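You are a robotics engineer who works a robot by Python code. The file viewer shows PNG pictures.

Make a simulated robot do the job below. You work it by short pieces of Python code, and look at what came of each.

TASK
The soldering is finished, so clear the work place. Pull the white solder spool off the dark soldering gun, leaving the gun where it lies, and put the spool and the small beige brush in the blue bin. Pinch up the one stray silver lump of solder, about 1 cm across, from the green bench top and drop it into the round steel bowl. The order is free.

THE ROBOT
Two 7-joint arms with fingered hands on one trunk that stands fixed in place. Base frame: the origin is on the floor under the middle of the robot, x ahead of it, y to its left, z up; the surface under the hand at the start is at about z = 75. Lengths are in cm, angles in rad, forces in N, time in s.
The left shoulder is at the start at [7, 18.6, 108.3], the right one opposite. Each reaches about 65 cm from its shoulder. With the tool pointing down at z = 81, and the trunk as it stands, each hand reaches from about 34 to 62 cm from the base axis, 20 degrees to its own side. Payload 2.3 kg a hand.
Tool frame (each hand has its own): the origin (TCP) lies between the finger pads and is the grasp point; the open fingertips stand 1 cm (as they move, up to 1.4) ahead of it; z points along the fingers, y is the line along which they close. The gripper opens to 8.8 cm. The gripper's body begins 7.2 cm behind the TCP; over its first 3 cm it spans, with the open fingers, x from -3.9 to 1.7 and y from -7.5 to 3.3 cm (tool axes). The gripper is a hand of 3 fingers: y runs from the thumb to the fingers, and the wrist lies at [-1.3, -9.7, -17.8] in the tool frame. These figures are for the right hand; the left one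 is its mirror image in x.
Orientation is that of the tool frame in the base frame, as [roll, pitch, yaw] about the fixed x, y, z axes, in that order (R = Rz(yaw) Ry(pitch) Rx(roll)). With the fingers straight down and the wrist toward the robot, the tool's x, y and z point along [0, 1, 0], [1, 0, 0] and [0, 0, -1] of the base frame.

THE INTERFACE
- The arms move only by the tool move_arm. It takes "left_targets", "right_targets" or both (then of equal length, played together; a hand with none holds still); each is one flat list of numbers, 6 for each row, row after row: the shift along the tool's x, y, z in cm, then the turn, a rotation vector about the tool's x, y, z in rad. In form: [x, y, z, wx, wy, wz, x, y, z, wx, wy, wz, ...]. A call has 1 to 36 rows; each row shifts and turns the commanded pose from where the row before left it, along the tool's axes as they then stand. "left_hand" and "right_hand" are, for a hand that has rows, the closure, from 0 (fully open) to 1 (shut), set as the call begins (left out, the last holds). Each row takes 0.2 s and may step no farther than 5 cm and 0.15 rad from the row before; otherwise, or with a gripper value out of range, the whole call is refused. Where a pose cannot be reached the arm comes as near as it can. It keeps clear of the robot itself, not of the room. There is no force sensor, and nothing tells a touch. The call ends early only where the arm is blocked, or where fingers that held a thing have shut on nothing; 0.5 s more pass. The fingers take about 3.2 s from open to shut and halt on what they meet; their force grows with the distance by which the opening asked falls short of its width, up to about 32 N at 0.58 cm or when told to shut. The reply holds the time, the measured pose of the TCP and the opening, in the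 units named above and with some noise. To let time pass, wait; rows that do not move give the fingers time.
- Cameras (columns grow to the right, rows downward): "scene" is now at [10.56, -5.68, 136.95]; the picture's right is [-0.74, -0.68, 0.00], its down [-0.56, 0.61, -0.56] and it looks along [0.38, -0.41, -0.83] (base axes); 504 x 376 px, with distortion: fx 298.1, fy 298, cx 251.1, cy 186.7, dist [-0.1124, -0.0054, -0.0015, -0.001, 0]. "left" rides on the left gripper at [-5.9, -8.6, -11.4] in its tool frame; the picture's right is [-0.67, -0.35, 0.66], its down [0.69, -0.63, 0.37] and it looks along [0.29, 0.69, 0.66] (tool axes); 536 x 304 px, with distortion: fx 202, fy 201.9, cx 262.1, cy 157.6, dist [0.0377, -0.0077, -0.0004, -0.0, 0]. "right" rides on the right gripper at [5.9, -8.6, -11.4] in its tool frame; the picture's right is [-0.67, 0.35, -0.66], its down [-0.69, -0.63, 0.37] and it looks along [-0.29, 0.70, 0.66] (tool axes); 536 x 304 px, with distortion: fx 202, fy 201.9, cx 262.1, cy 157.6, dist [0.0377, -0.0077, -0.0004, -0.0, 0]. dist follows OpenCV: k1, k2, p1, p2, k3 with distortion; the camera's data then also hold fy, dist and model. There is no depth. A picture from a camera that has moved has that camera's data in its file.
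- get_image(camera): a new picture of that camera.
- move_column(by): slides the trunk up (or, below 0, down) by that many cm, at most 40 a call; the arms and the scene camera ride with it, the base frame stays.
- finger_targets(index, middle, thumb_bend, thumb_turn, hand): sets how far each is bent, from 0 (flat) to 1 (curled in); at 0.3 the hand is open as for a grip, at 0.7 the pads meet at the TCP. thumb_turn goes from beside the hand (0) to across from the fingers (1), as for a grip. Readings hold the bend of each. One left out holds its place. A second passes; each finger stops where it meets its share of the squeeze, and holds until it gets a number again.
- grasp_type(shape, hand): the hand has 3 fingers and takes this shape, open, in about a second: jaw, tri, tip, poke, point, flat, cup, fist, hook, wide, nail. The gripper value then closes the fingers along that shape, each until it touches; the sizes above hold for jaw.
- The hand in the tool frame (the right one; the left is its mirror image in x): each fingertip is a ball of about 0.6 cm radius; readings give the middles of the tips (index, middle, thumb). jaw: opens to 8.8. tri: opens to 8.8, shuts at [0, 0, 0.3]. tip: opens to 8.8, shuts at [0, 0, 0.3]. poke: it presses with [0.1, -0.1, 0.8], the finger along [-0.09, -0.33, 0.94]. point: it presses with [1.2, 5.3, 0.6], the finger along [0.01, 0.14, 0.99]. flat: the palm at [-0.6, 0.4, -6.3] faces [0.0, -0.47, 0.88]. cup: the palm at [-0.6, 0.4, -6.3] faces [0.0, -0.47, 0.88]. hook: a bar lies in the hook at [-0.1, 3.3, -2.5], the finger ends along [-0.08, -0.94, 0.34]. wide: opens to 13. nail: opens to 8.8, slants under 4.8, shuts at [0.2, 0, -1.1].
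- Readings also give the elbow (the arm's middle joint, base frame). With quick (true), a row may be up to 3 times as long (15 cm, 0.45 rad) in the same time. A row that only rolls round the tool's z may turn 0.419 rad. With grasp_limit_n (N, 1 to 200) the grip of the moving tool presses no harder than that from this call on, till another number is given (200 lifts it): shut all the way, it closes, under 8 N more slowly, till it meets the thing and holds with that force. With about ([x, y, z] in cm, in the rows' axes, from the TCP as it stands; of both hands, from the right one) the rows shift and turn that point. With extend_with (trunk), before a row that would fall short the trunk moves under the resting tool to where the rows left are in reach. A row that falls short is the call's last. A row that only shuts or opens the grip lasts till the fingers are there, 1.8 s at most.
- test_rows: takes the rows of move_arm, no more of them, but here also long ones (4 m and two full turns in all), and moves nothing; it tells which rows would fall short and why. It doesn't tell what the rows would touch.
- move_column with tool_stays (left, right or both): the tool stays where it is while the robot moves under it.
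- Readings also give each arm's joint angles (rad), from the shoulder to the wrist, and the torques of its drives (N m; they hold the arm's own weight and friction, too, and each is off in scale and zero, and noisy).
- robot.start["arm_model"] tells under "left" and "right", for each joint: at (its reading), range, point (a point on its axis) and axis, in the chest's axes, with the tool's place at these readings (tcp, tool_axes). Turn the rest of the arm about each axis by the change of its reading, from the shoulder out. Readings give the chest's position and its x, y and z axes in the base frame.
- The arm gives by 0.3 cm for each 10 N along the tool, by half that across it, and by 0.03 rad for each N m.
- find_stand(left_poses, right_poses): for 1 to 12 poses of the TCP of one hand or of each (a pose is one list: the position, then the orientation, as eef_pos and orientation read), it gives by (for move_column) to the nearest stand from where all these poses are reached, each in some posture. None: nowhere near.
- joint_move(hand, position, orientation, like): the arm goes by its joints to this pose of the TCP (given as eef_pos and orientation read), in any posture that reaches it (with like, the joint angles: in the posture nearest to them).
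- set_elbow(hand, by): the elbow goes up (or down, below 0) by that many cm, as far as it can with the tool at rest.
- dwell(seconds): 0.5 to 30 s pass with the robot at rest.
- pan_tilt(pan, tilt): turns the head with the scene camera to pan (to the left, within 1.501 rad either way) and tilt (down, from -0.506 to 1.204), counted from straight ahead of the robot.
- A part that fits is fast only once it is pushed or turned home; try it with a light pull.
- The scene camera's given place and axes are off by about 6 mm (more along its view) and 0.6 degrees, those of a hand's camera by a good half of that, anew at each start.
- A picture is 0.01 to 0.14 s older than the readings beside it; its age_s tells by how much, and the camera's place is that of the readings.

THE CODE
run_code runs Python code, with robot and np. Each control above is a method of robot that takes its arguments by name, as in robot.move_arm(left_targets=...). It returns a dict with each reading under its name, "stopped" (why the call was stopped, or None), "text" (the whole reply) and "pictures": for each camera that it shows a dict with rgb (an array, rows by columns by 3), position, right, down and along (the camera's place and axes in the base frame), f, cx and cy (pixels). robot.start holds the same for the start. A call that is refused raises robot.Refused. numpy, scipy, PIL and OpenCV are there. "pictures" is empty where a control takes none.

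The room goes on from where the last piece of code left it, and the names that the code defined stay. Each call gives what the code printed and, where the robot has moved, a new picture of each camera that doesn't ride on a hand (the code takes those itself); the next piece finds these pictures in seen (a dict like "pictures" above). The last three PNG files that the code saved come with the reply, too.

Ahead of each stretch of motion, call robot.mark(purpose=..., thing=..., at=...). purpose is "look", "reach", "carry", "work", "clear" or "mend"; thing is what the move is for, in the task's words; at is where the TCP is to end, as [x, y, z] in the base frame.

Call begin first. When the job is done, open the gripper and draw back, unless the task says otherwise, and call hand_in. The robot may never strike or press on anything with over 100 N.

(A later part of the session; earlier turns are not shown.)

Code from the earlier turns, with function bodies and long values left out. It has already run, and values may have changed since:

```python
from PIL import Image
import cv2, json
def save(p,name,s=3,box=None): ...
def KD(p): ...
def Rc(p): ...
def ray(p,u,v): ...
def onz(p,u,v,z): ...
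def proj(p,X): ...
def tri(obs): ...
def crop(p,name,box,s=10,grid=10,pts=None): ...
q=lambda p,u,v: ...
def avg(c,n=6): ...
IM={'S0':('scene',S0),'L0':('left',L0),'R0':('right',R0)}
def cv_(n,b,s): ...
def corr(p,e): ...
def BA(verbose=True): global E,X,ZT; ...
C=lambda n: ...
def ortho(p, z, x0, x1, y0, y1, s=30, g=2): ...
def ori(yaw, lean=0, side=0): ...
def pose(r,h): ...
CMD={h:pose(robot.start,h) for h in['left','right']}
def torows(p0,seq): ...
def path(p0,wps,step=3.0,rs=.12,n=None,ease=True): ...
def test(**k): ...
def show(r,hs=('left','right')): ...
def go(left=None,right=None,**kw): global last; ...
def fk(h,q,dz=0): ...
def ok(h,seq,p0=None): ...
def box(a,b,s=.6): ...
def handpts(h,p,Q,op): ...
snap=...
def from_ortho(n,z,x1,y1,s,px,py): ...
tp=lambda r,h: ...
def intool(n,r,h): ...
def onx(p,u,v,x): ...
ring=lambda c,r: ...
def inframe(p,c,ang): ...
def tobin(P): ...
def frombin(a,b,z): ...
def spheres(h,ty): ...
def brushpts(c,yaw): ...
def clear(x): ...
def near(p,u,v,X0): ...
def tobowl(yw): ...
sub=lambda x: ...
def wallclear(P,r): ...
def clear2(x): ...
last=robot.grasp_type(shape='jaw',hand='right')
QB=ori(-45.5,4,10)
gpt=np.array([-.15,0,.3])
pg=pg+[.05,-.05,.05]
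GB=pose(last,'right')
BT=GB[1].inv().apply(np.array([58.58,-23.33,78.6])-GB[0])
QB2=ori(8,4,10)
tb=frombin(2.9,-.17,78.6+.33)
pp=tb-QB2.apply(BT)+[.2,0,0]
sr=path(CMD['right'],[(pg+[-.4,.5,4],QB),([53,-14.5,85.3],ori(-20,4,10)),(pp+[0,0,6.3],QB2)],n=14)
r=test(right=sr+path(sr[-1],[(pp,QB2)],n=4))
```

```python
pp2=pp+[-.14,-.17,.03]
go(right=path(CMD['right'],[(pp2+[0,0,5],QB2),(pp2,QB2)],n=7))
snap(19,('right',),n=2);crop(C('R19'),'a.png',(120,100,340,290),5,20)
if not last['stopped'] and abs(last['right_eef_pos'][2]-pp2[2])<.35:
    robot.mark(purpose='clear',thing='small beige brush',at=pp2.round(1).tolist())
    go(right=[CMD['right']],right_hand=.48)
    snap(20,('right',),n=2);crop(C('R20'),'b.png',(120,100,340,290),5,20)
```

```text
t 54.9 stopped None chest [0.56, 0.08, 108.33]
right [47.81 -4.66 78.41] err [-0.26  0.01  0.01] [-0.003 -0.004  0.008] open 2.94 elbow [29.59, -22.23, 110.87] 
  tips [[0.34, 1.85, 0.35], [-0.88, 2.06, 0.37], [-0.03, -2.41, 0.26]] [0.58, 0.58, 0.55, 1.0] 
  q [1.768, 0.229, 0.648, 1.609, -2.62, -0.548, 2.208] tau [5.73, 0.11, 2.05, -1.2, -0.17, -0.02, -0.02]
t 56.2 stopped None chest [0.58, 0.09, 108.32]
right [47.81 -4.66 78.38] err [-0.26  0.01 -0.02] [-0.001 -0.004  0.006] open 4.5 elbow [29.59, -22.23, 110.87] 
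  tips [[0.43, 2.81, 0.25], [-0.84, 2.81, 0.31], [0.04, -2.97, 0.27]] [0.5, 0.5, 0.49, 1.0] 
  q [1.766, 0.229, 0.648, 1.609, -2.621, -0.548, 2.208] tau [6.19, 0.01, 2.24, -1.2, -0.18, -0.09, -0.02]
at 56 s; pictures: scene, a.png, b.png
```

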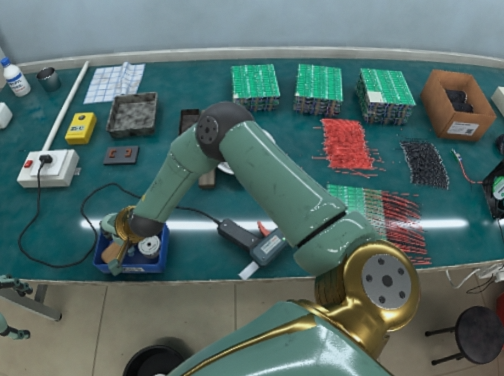

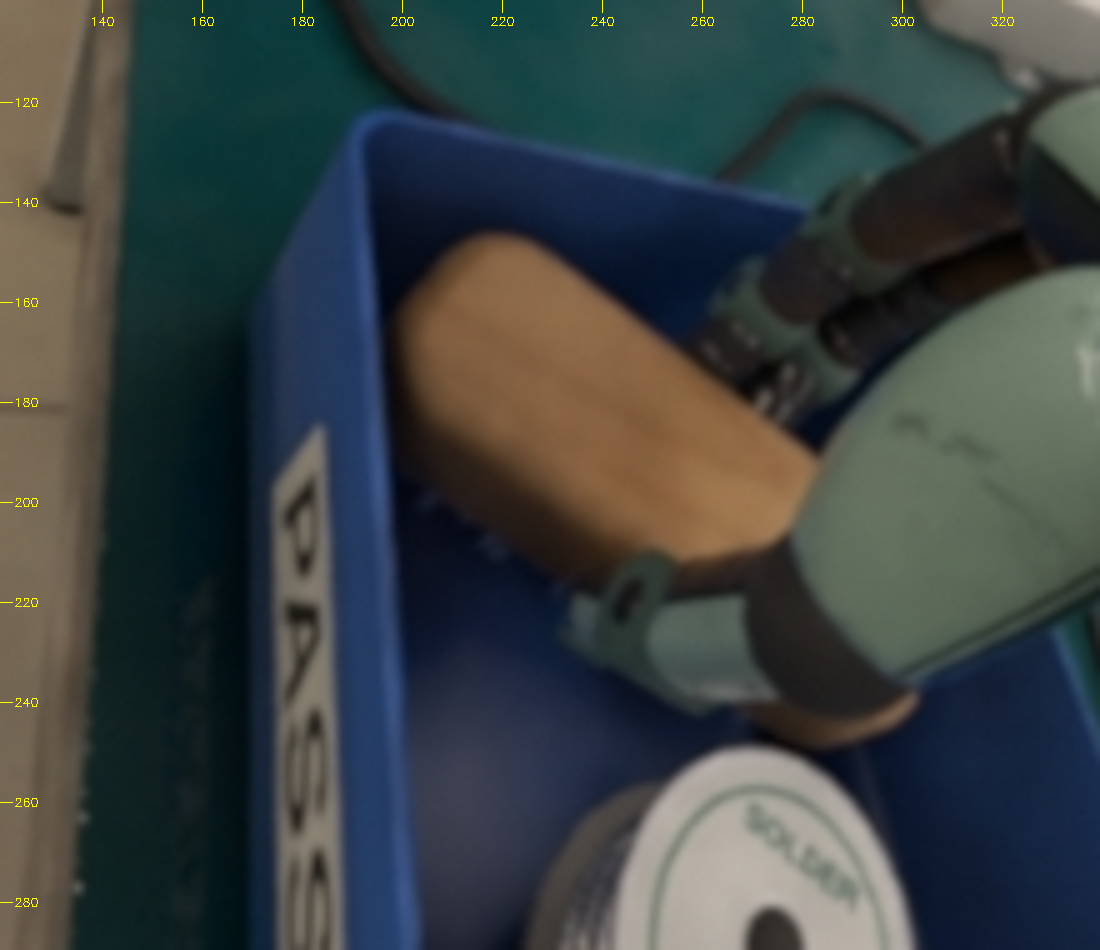

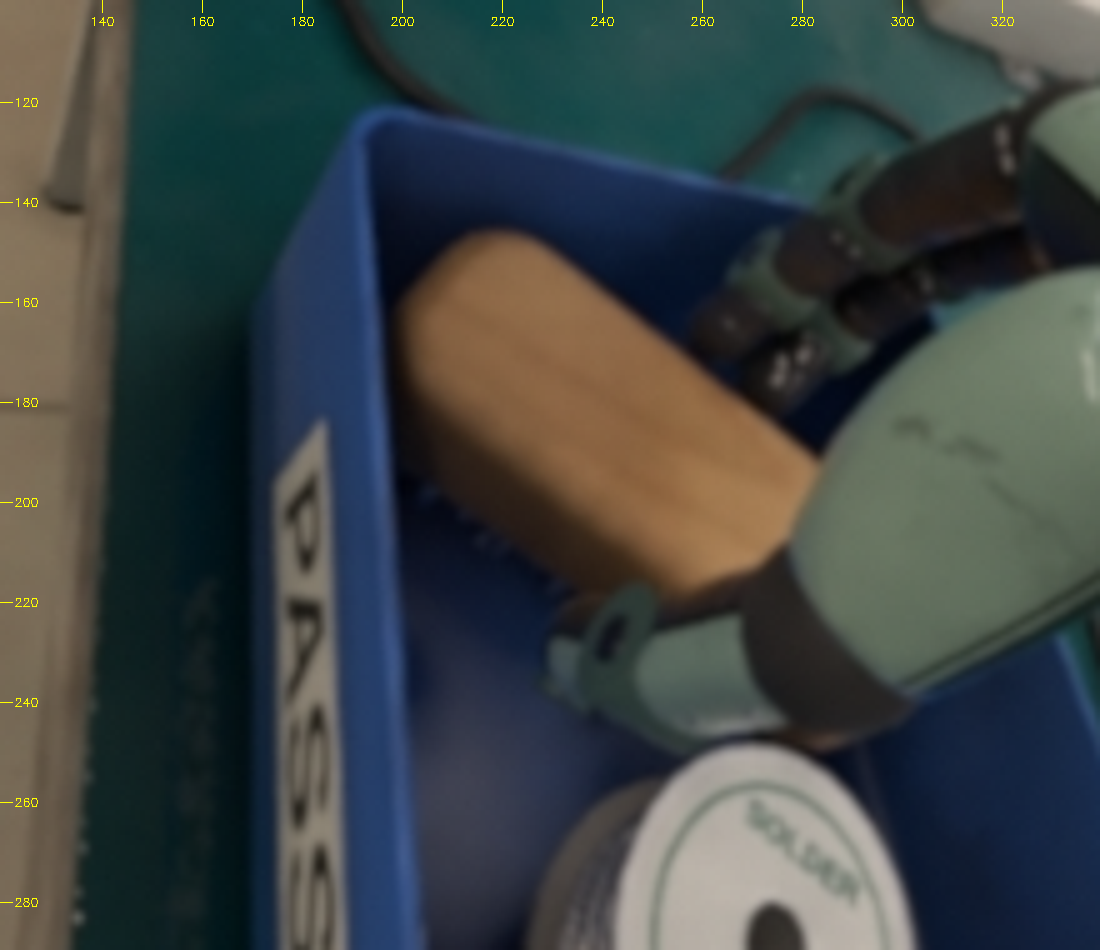

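```python
pe=np.array([33,-35,92.])
s1=path(CMD['right'],[(pp2+[0,0,6],QB2)],n=4);s2=path(s1[-1],[([42,-17,90.5],ori(8,2,6)),(pe,ori(5))],n=12)
r=test(right=s1+s2)
if 'short' not in r['text']:
    robot.mark(purpose='clear',thing='small beige brush in the blue bin',at=pe.tolist())
    go(right=s1);go(right=s2,left=[CMD['left']]*12,right_hand=0.,left_hand=0.)
    snap(21,n=8);save(IM['S21'][1],'a.png');save(IM['R21'][1],'b.png')
    ga,gb=IM['S1'][1]['rgb'].mean(2).astype(np.float32),IM['S21'][1]['rgb'].mean(2).astype(np.float32)
    m=np.zeros(ga.shape,np.uint8);m[120:182,195:270]=1
    _,W=cv2.findTransformECC(gb,ga,np.eye(2,3,dtype=np.float32),cv2.MOTION_TRANSLATION,(3,200,1e-7),m,1)
    gw=cv2.warpAffine(ga,W,ga.shape[::-1],flags=cv2.INTER_CUBIC+cv2.WARP_INVERSE_MAP);gw*=gb[m>0].mean()/gw[m>0].mean()
    sub=lambda x:cv2.resize(np.clip(x[125:212,208:278],0,255).astype(np.uint8),None,fx=7,fy=7,interpolation=cv2.INTER_CUBIC)
    Image.fromarray(np.hstack([sub(gw),sub(gb),sub(128+2.5*(gb-gw))])).save('c.png');print((proj(C('S21'),[44.5,-41.4,76])-[208,125]+.5)*7)
```

```text
every row is in reach
right fingertips at the last pose, as now bent (base frame): [[35.5, -34.2, 91.7], [35.6, -35.6, 91.6], [29.8, -35.2, 91.7]]
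t 57.5 stopped None chest [0.56, 0.1, 108.27]
right [47.94 -4.55 84.44] err [-0.13  0.12  0.04] [-0.001 -0.004  0.006] open 4.5 elbow [28.19, -21.85, 116.36] 
  tips [[0.43, 2.81, 0.25], [-0.84, 2.81, 0.31], [0.04, -2.97, 0.27]] [0.5, 0.49, 0.49, 1.0] 
  q [2.028, 0.204, 0.586, 1.735, -2.419, -0.48, 2.164] tau [6.25, -0.17, 2.06, -1.46, -0.07, -0.1, -0.02]
t 61.1 stopped None chest [0.46, -0.18, 108.25]
left [40.88 13.02 91.93] err [-0.12  0.02 -0.07] [ 0.    -0.    -0.002] open 8.23 elbow [19.97, 37.57, 110.01] 
  tips [[-0.5, 4.69, 0.32], [0.92, 5.05, 0.42], [-0.04, -5.01, 0.13]] [0.32, 0.3, 0.34, 0.97] 
  q [1.73, 1.065, 1.426, 2.014, 1.478, 0.878, -2.602] tau [5.02, -0.21, 3.22, 0.58, -0.13, -0.29, 0.1]
right [ 32.62 -35.11  91.84] err [-0.38 -0.11 -0.16] [ 0.003  0.002 -0.003] open 8.19 elbow [3.18, -40.72, 102.2] 
  tips [[0.45, 4.67, 0.27], [-0.91, 5.04, 0.36], [-0.02, -5.09, 0.18]] [0.32, 0.3, 0.34, 0.97] 
  q [2.412, 1.963, 1.03, 2.178, -1.789, -1.309, 0.183] tau [1.28, -3.41, 3.21, 0.37, 0.02, 0.31, 0.02]
[[283.06837925 259.43810743]]
at 66 s; pictures: scene, a.png, b.png, c.png
```

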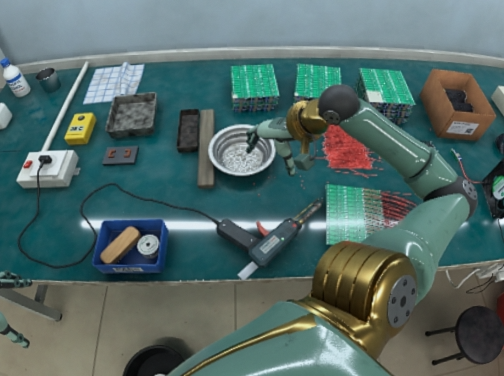

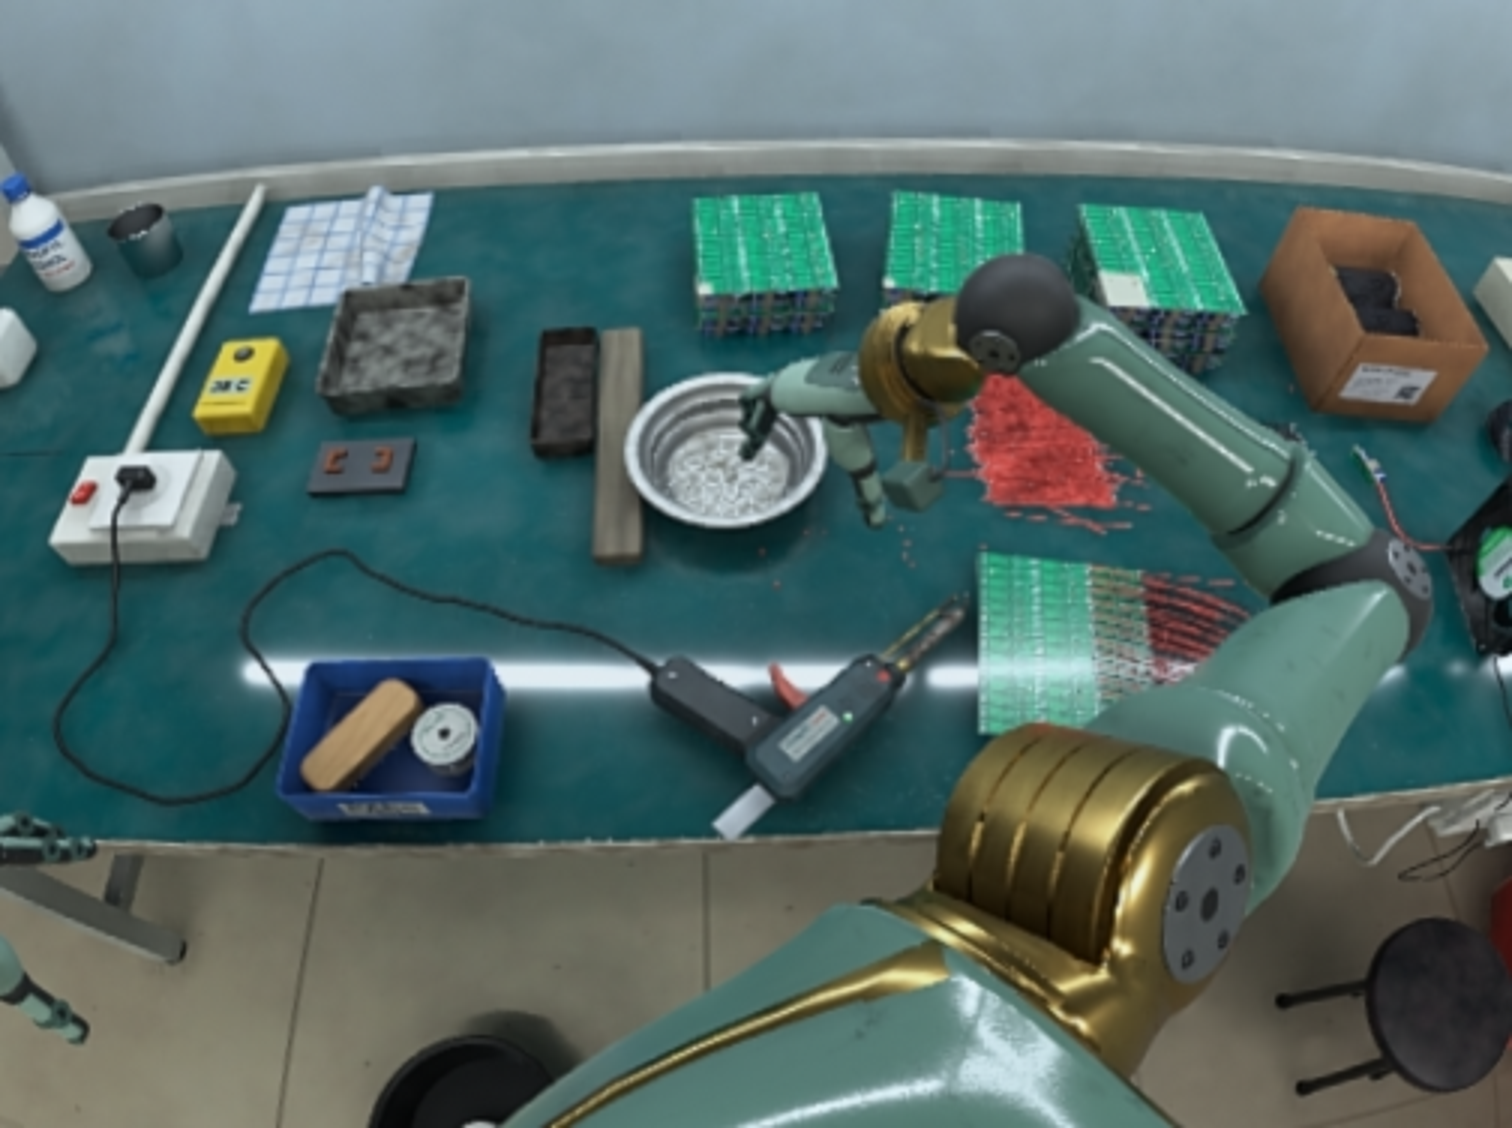

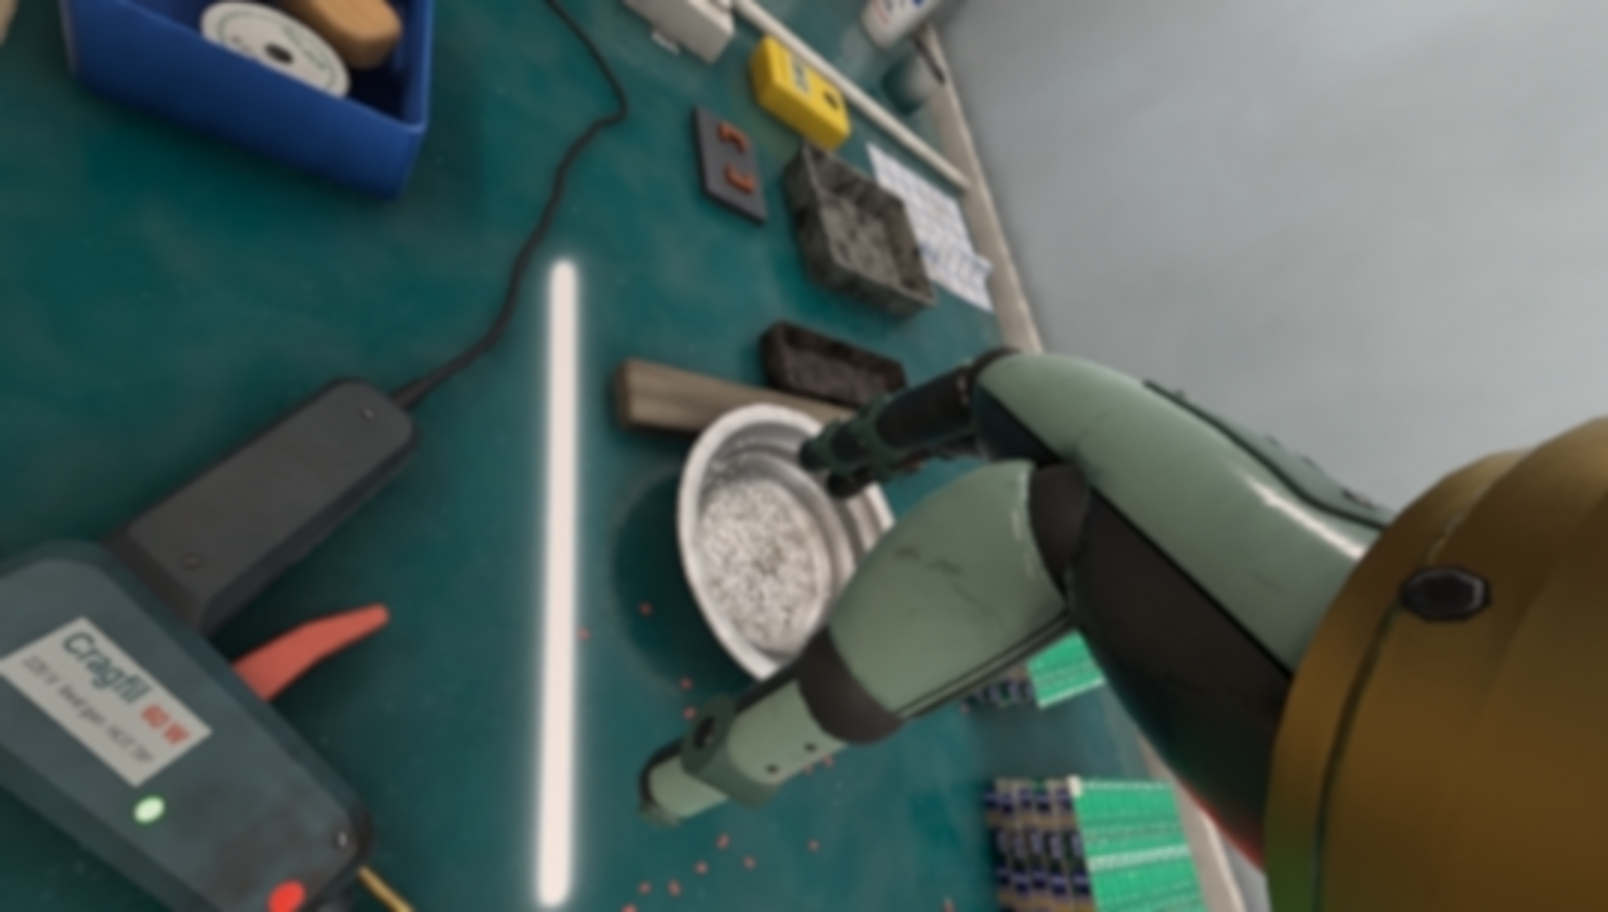

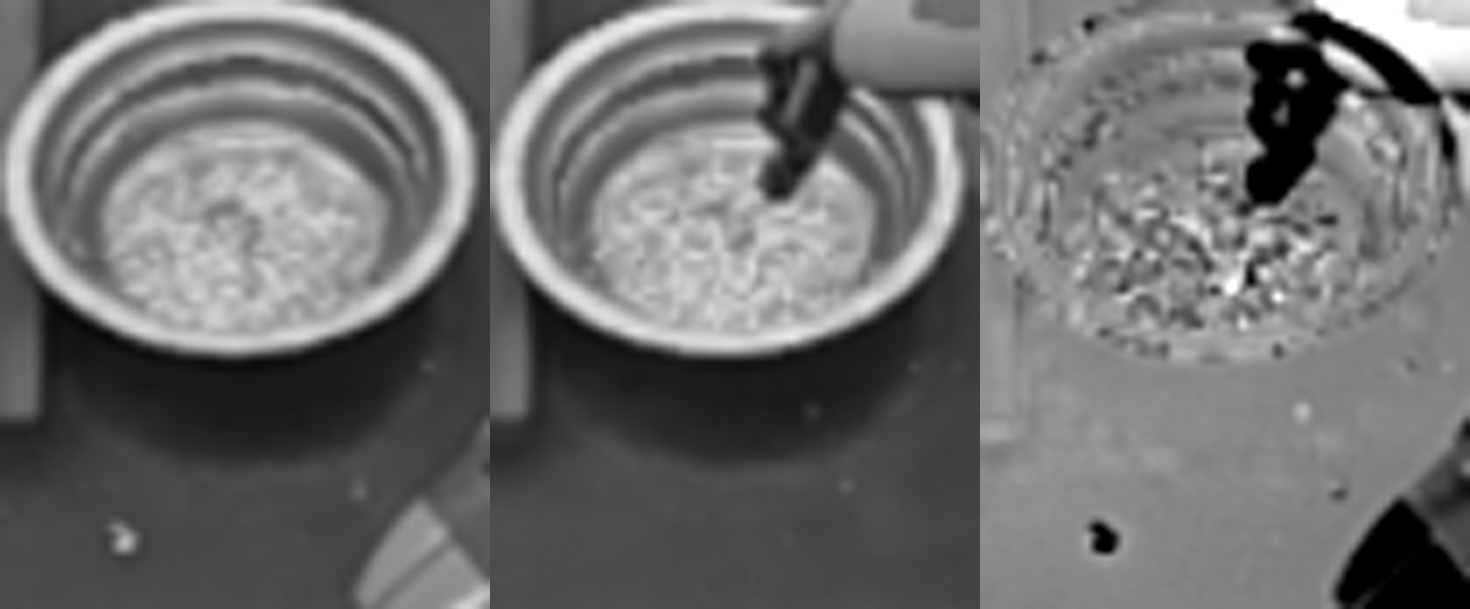

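```python
ga=IM['S0'][1]['rgb'].mean(2).astype(np.float32)
m=np.zeros(ga.shape,np.uint8);m[90:190,175:238]=1;m[155:180,238:265]=1
_,W=cv2.findTransformECC(gb,ga,np.eye(2,3,dtype=np.float32),cv2.MOTION_TRANSLATION,(3,200,1e-7),m,1);print(W)
gw=cv2.warpAffine(ga,W,ga.shape[::-1],flags=cv2.INTER_CUBIC+cv2.WARP_INVERSE_MAP);gw*=gb[m>0].mean()/gw[m>0].mean()
Image.fromarray(np.hstack([sub(gw),sub(gb),sub(128+5*cv2.GaussianBlur(gb-gw,(0,0),.8))])).save('c.png')
Image.fromarray(cv2.resize(np.clip(128+2*(gb-gw),0,255).astype(np.uint8),None,fx=2,fy=2)).save('a.png')
for z in(75.4,76):
    w=onz(C('R14'),236,222,z);print(w,(proj(C('S21'),w)-[208,125]+.5)*7)
```

```text
[[1.         0.         0.05663232]
 [0.         1.         0.1098338 ]]
[ 44.40395461 -41.380384    75.4       ] [[284.70723265 271.02809123]]
[ 44.01158043 -41.2123295   76.        ] [[289.13238879 269.1737862 ]]
at 66 s; pictures: c.png, a.png
```

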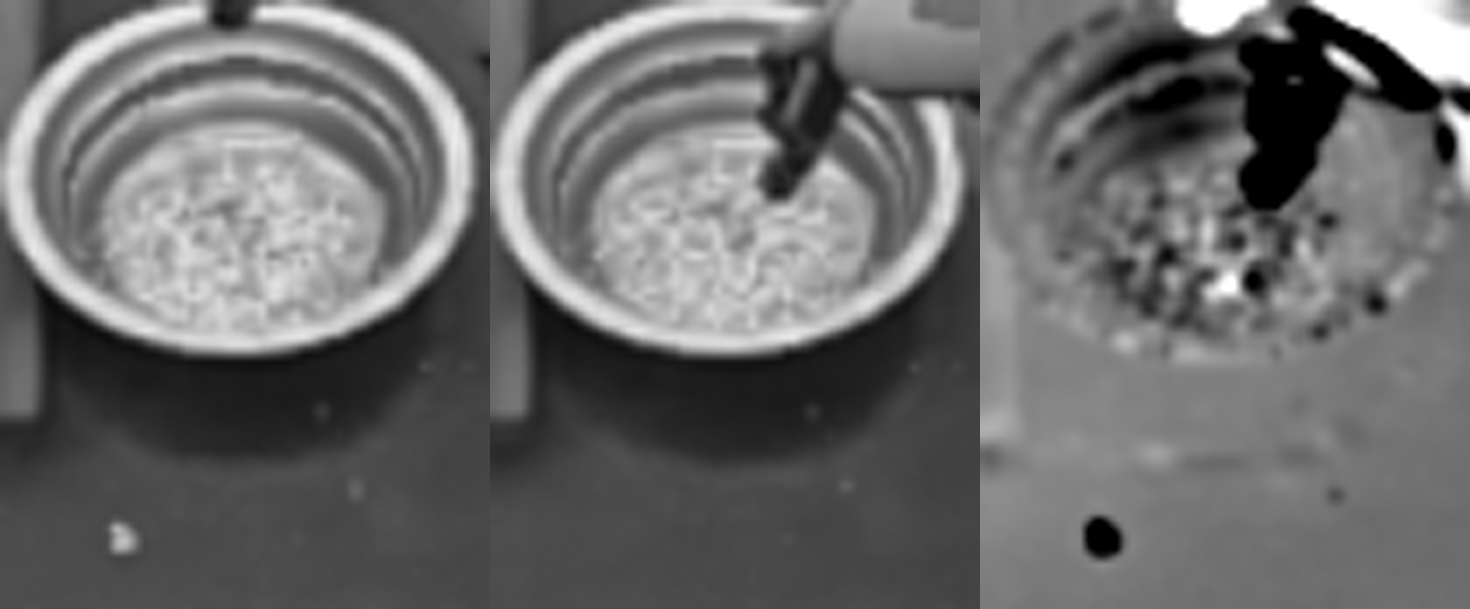

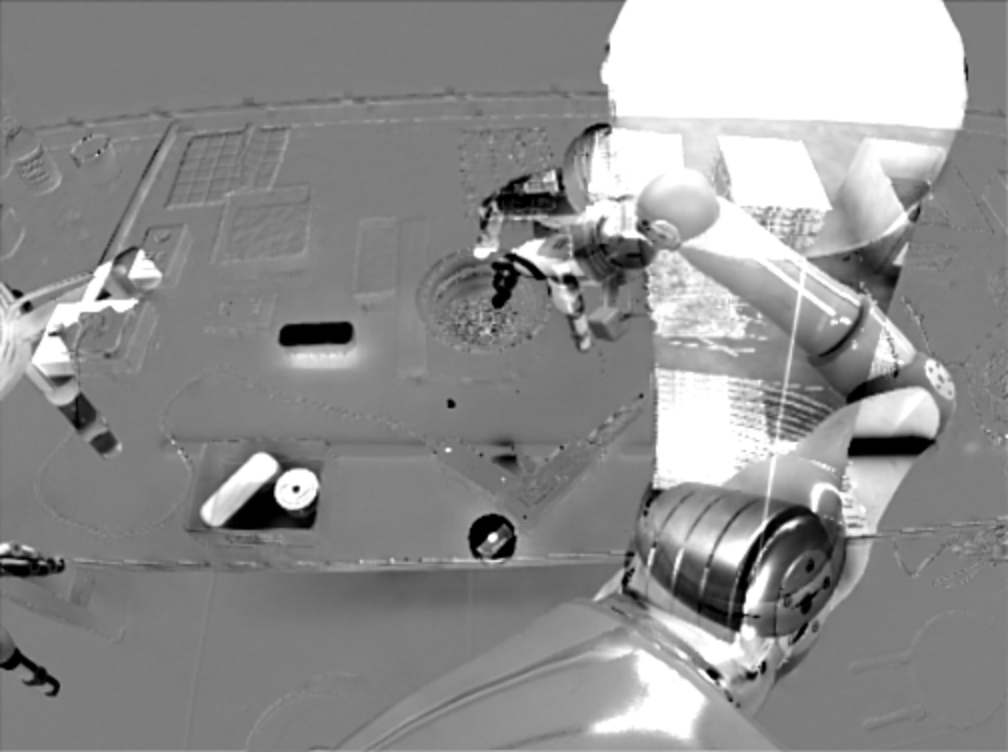

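Request:
hand_in()

```text
Handed in.
```

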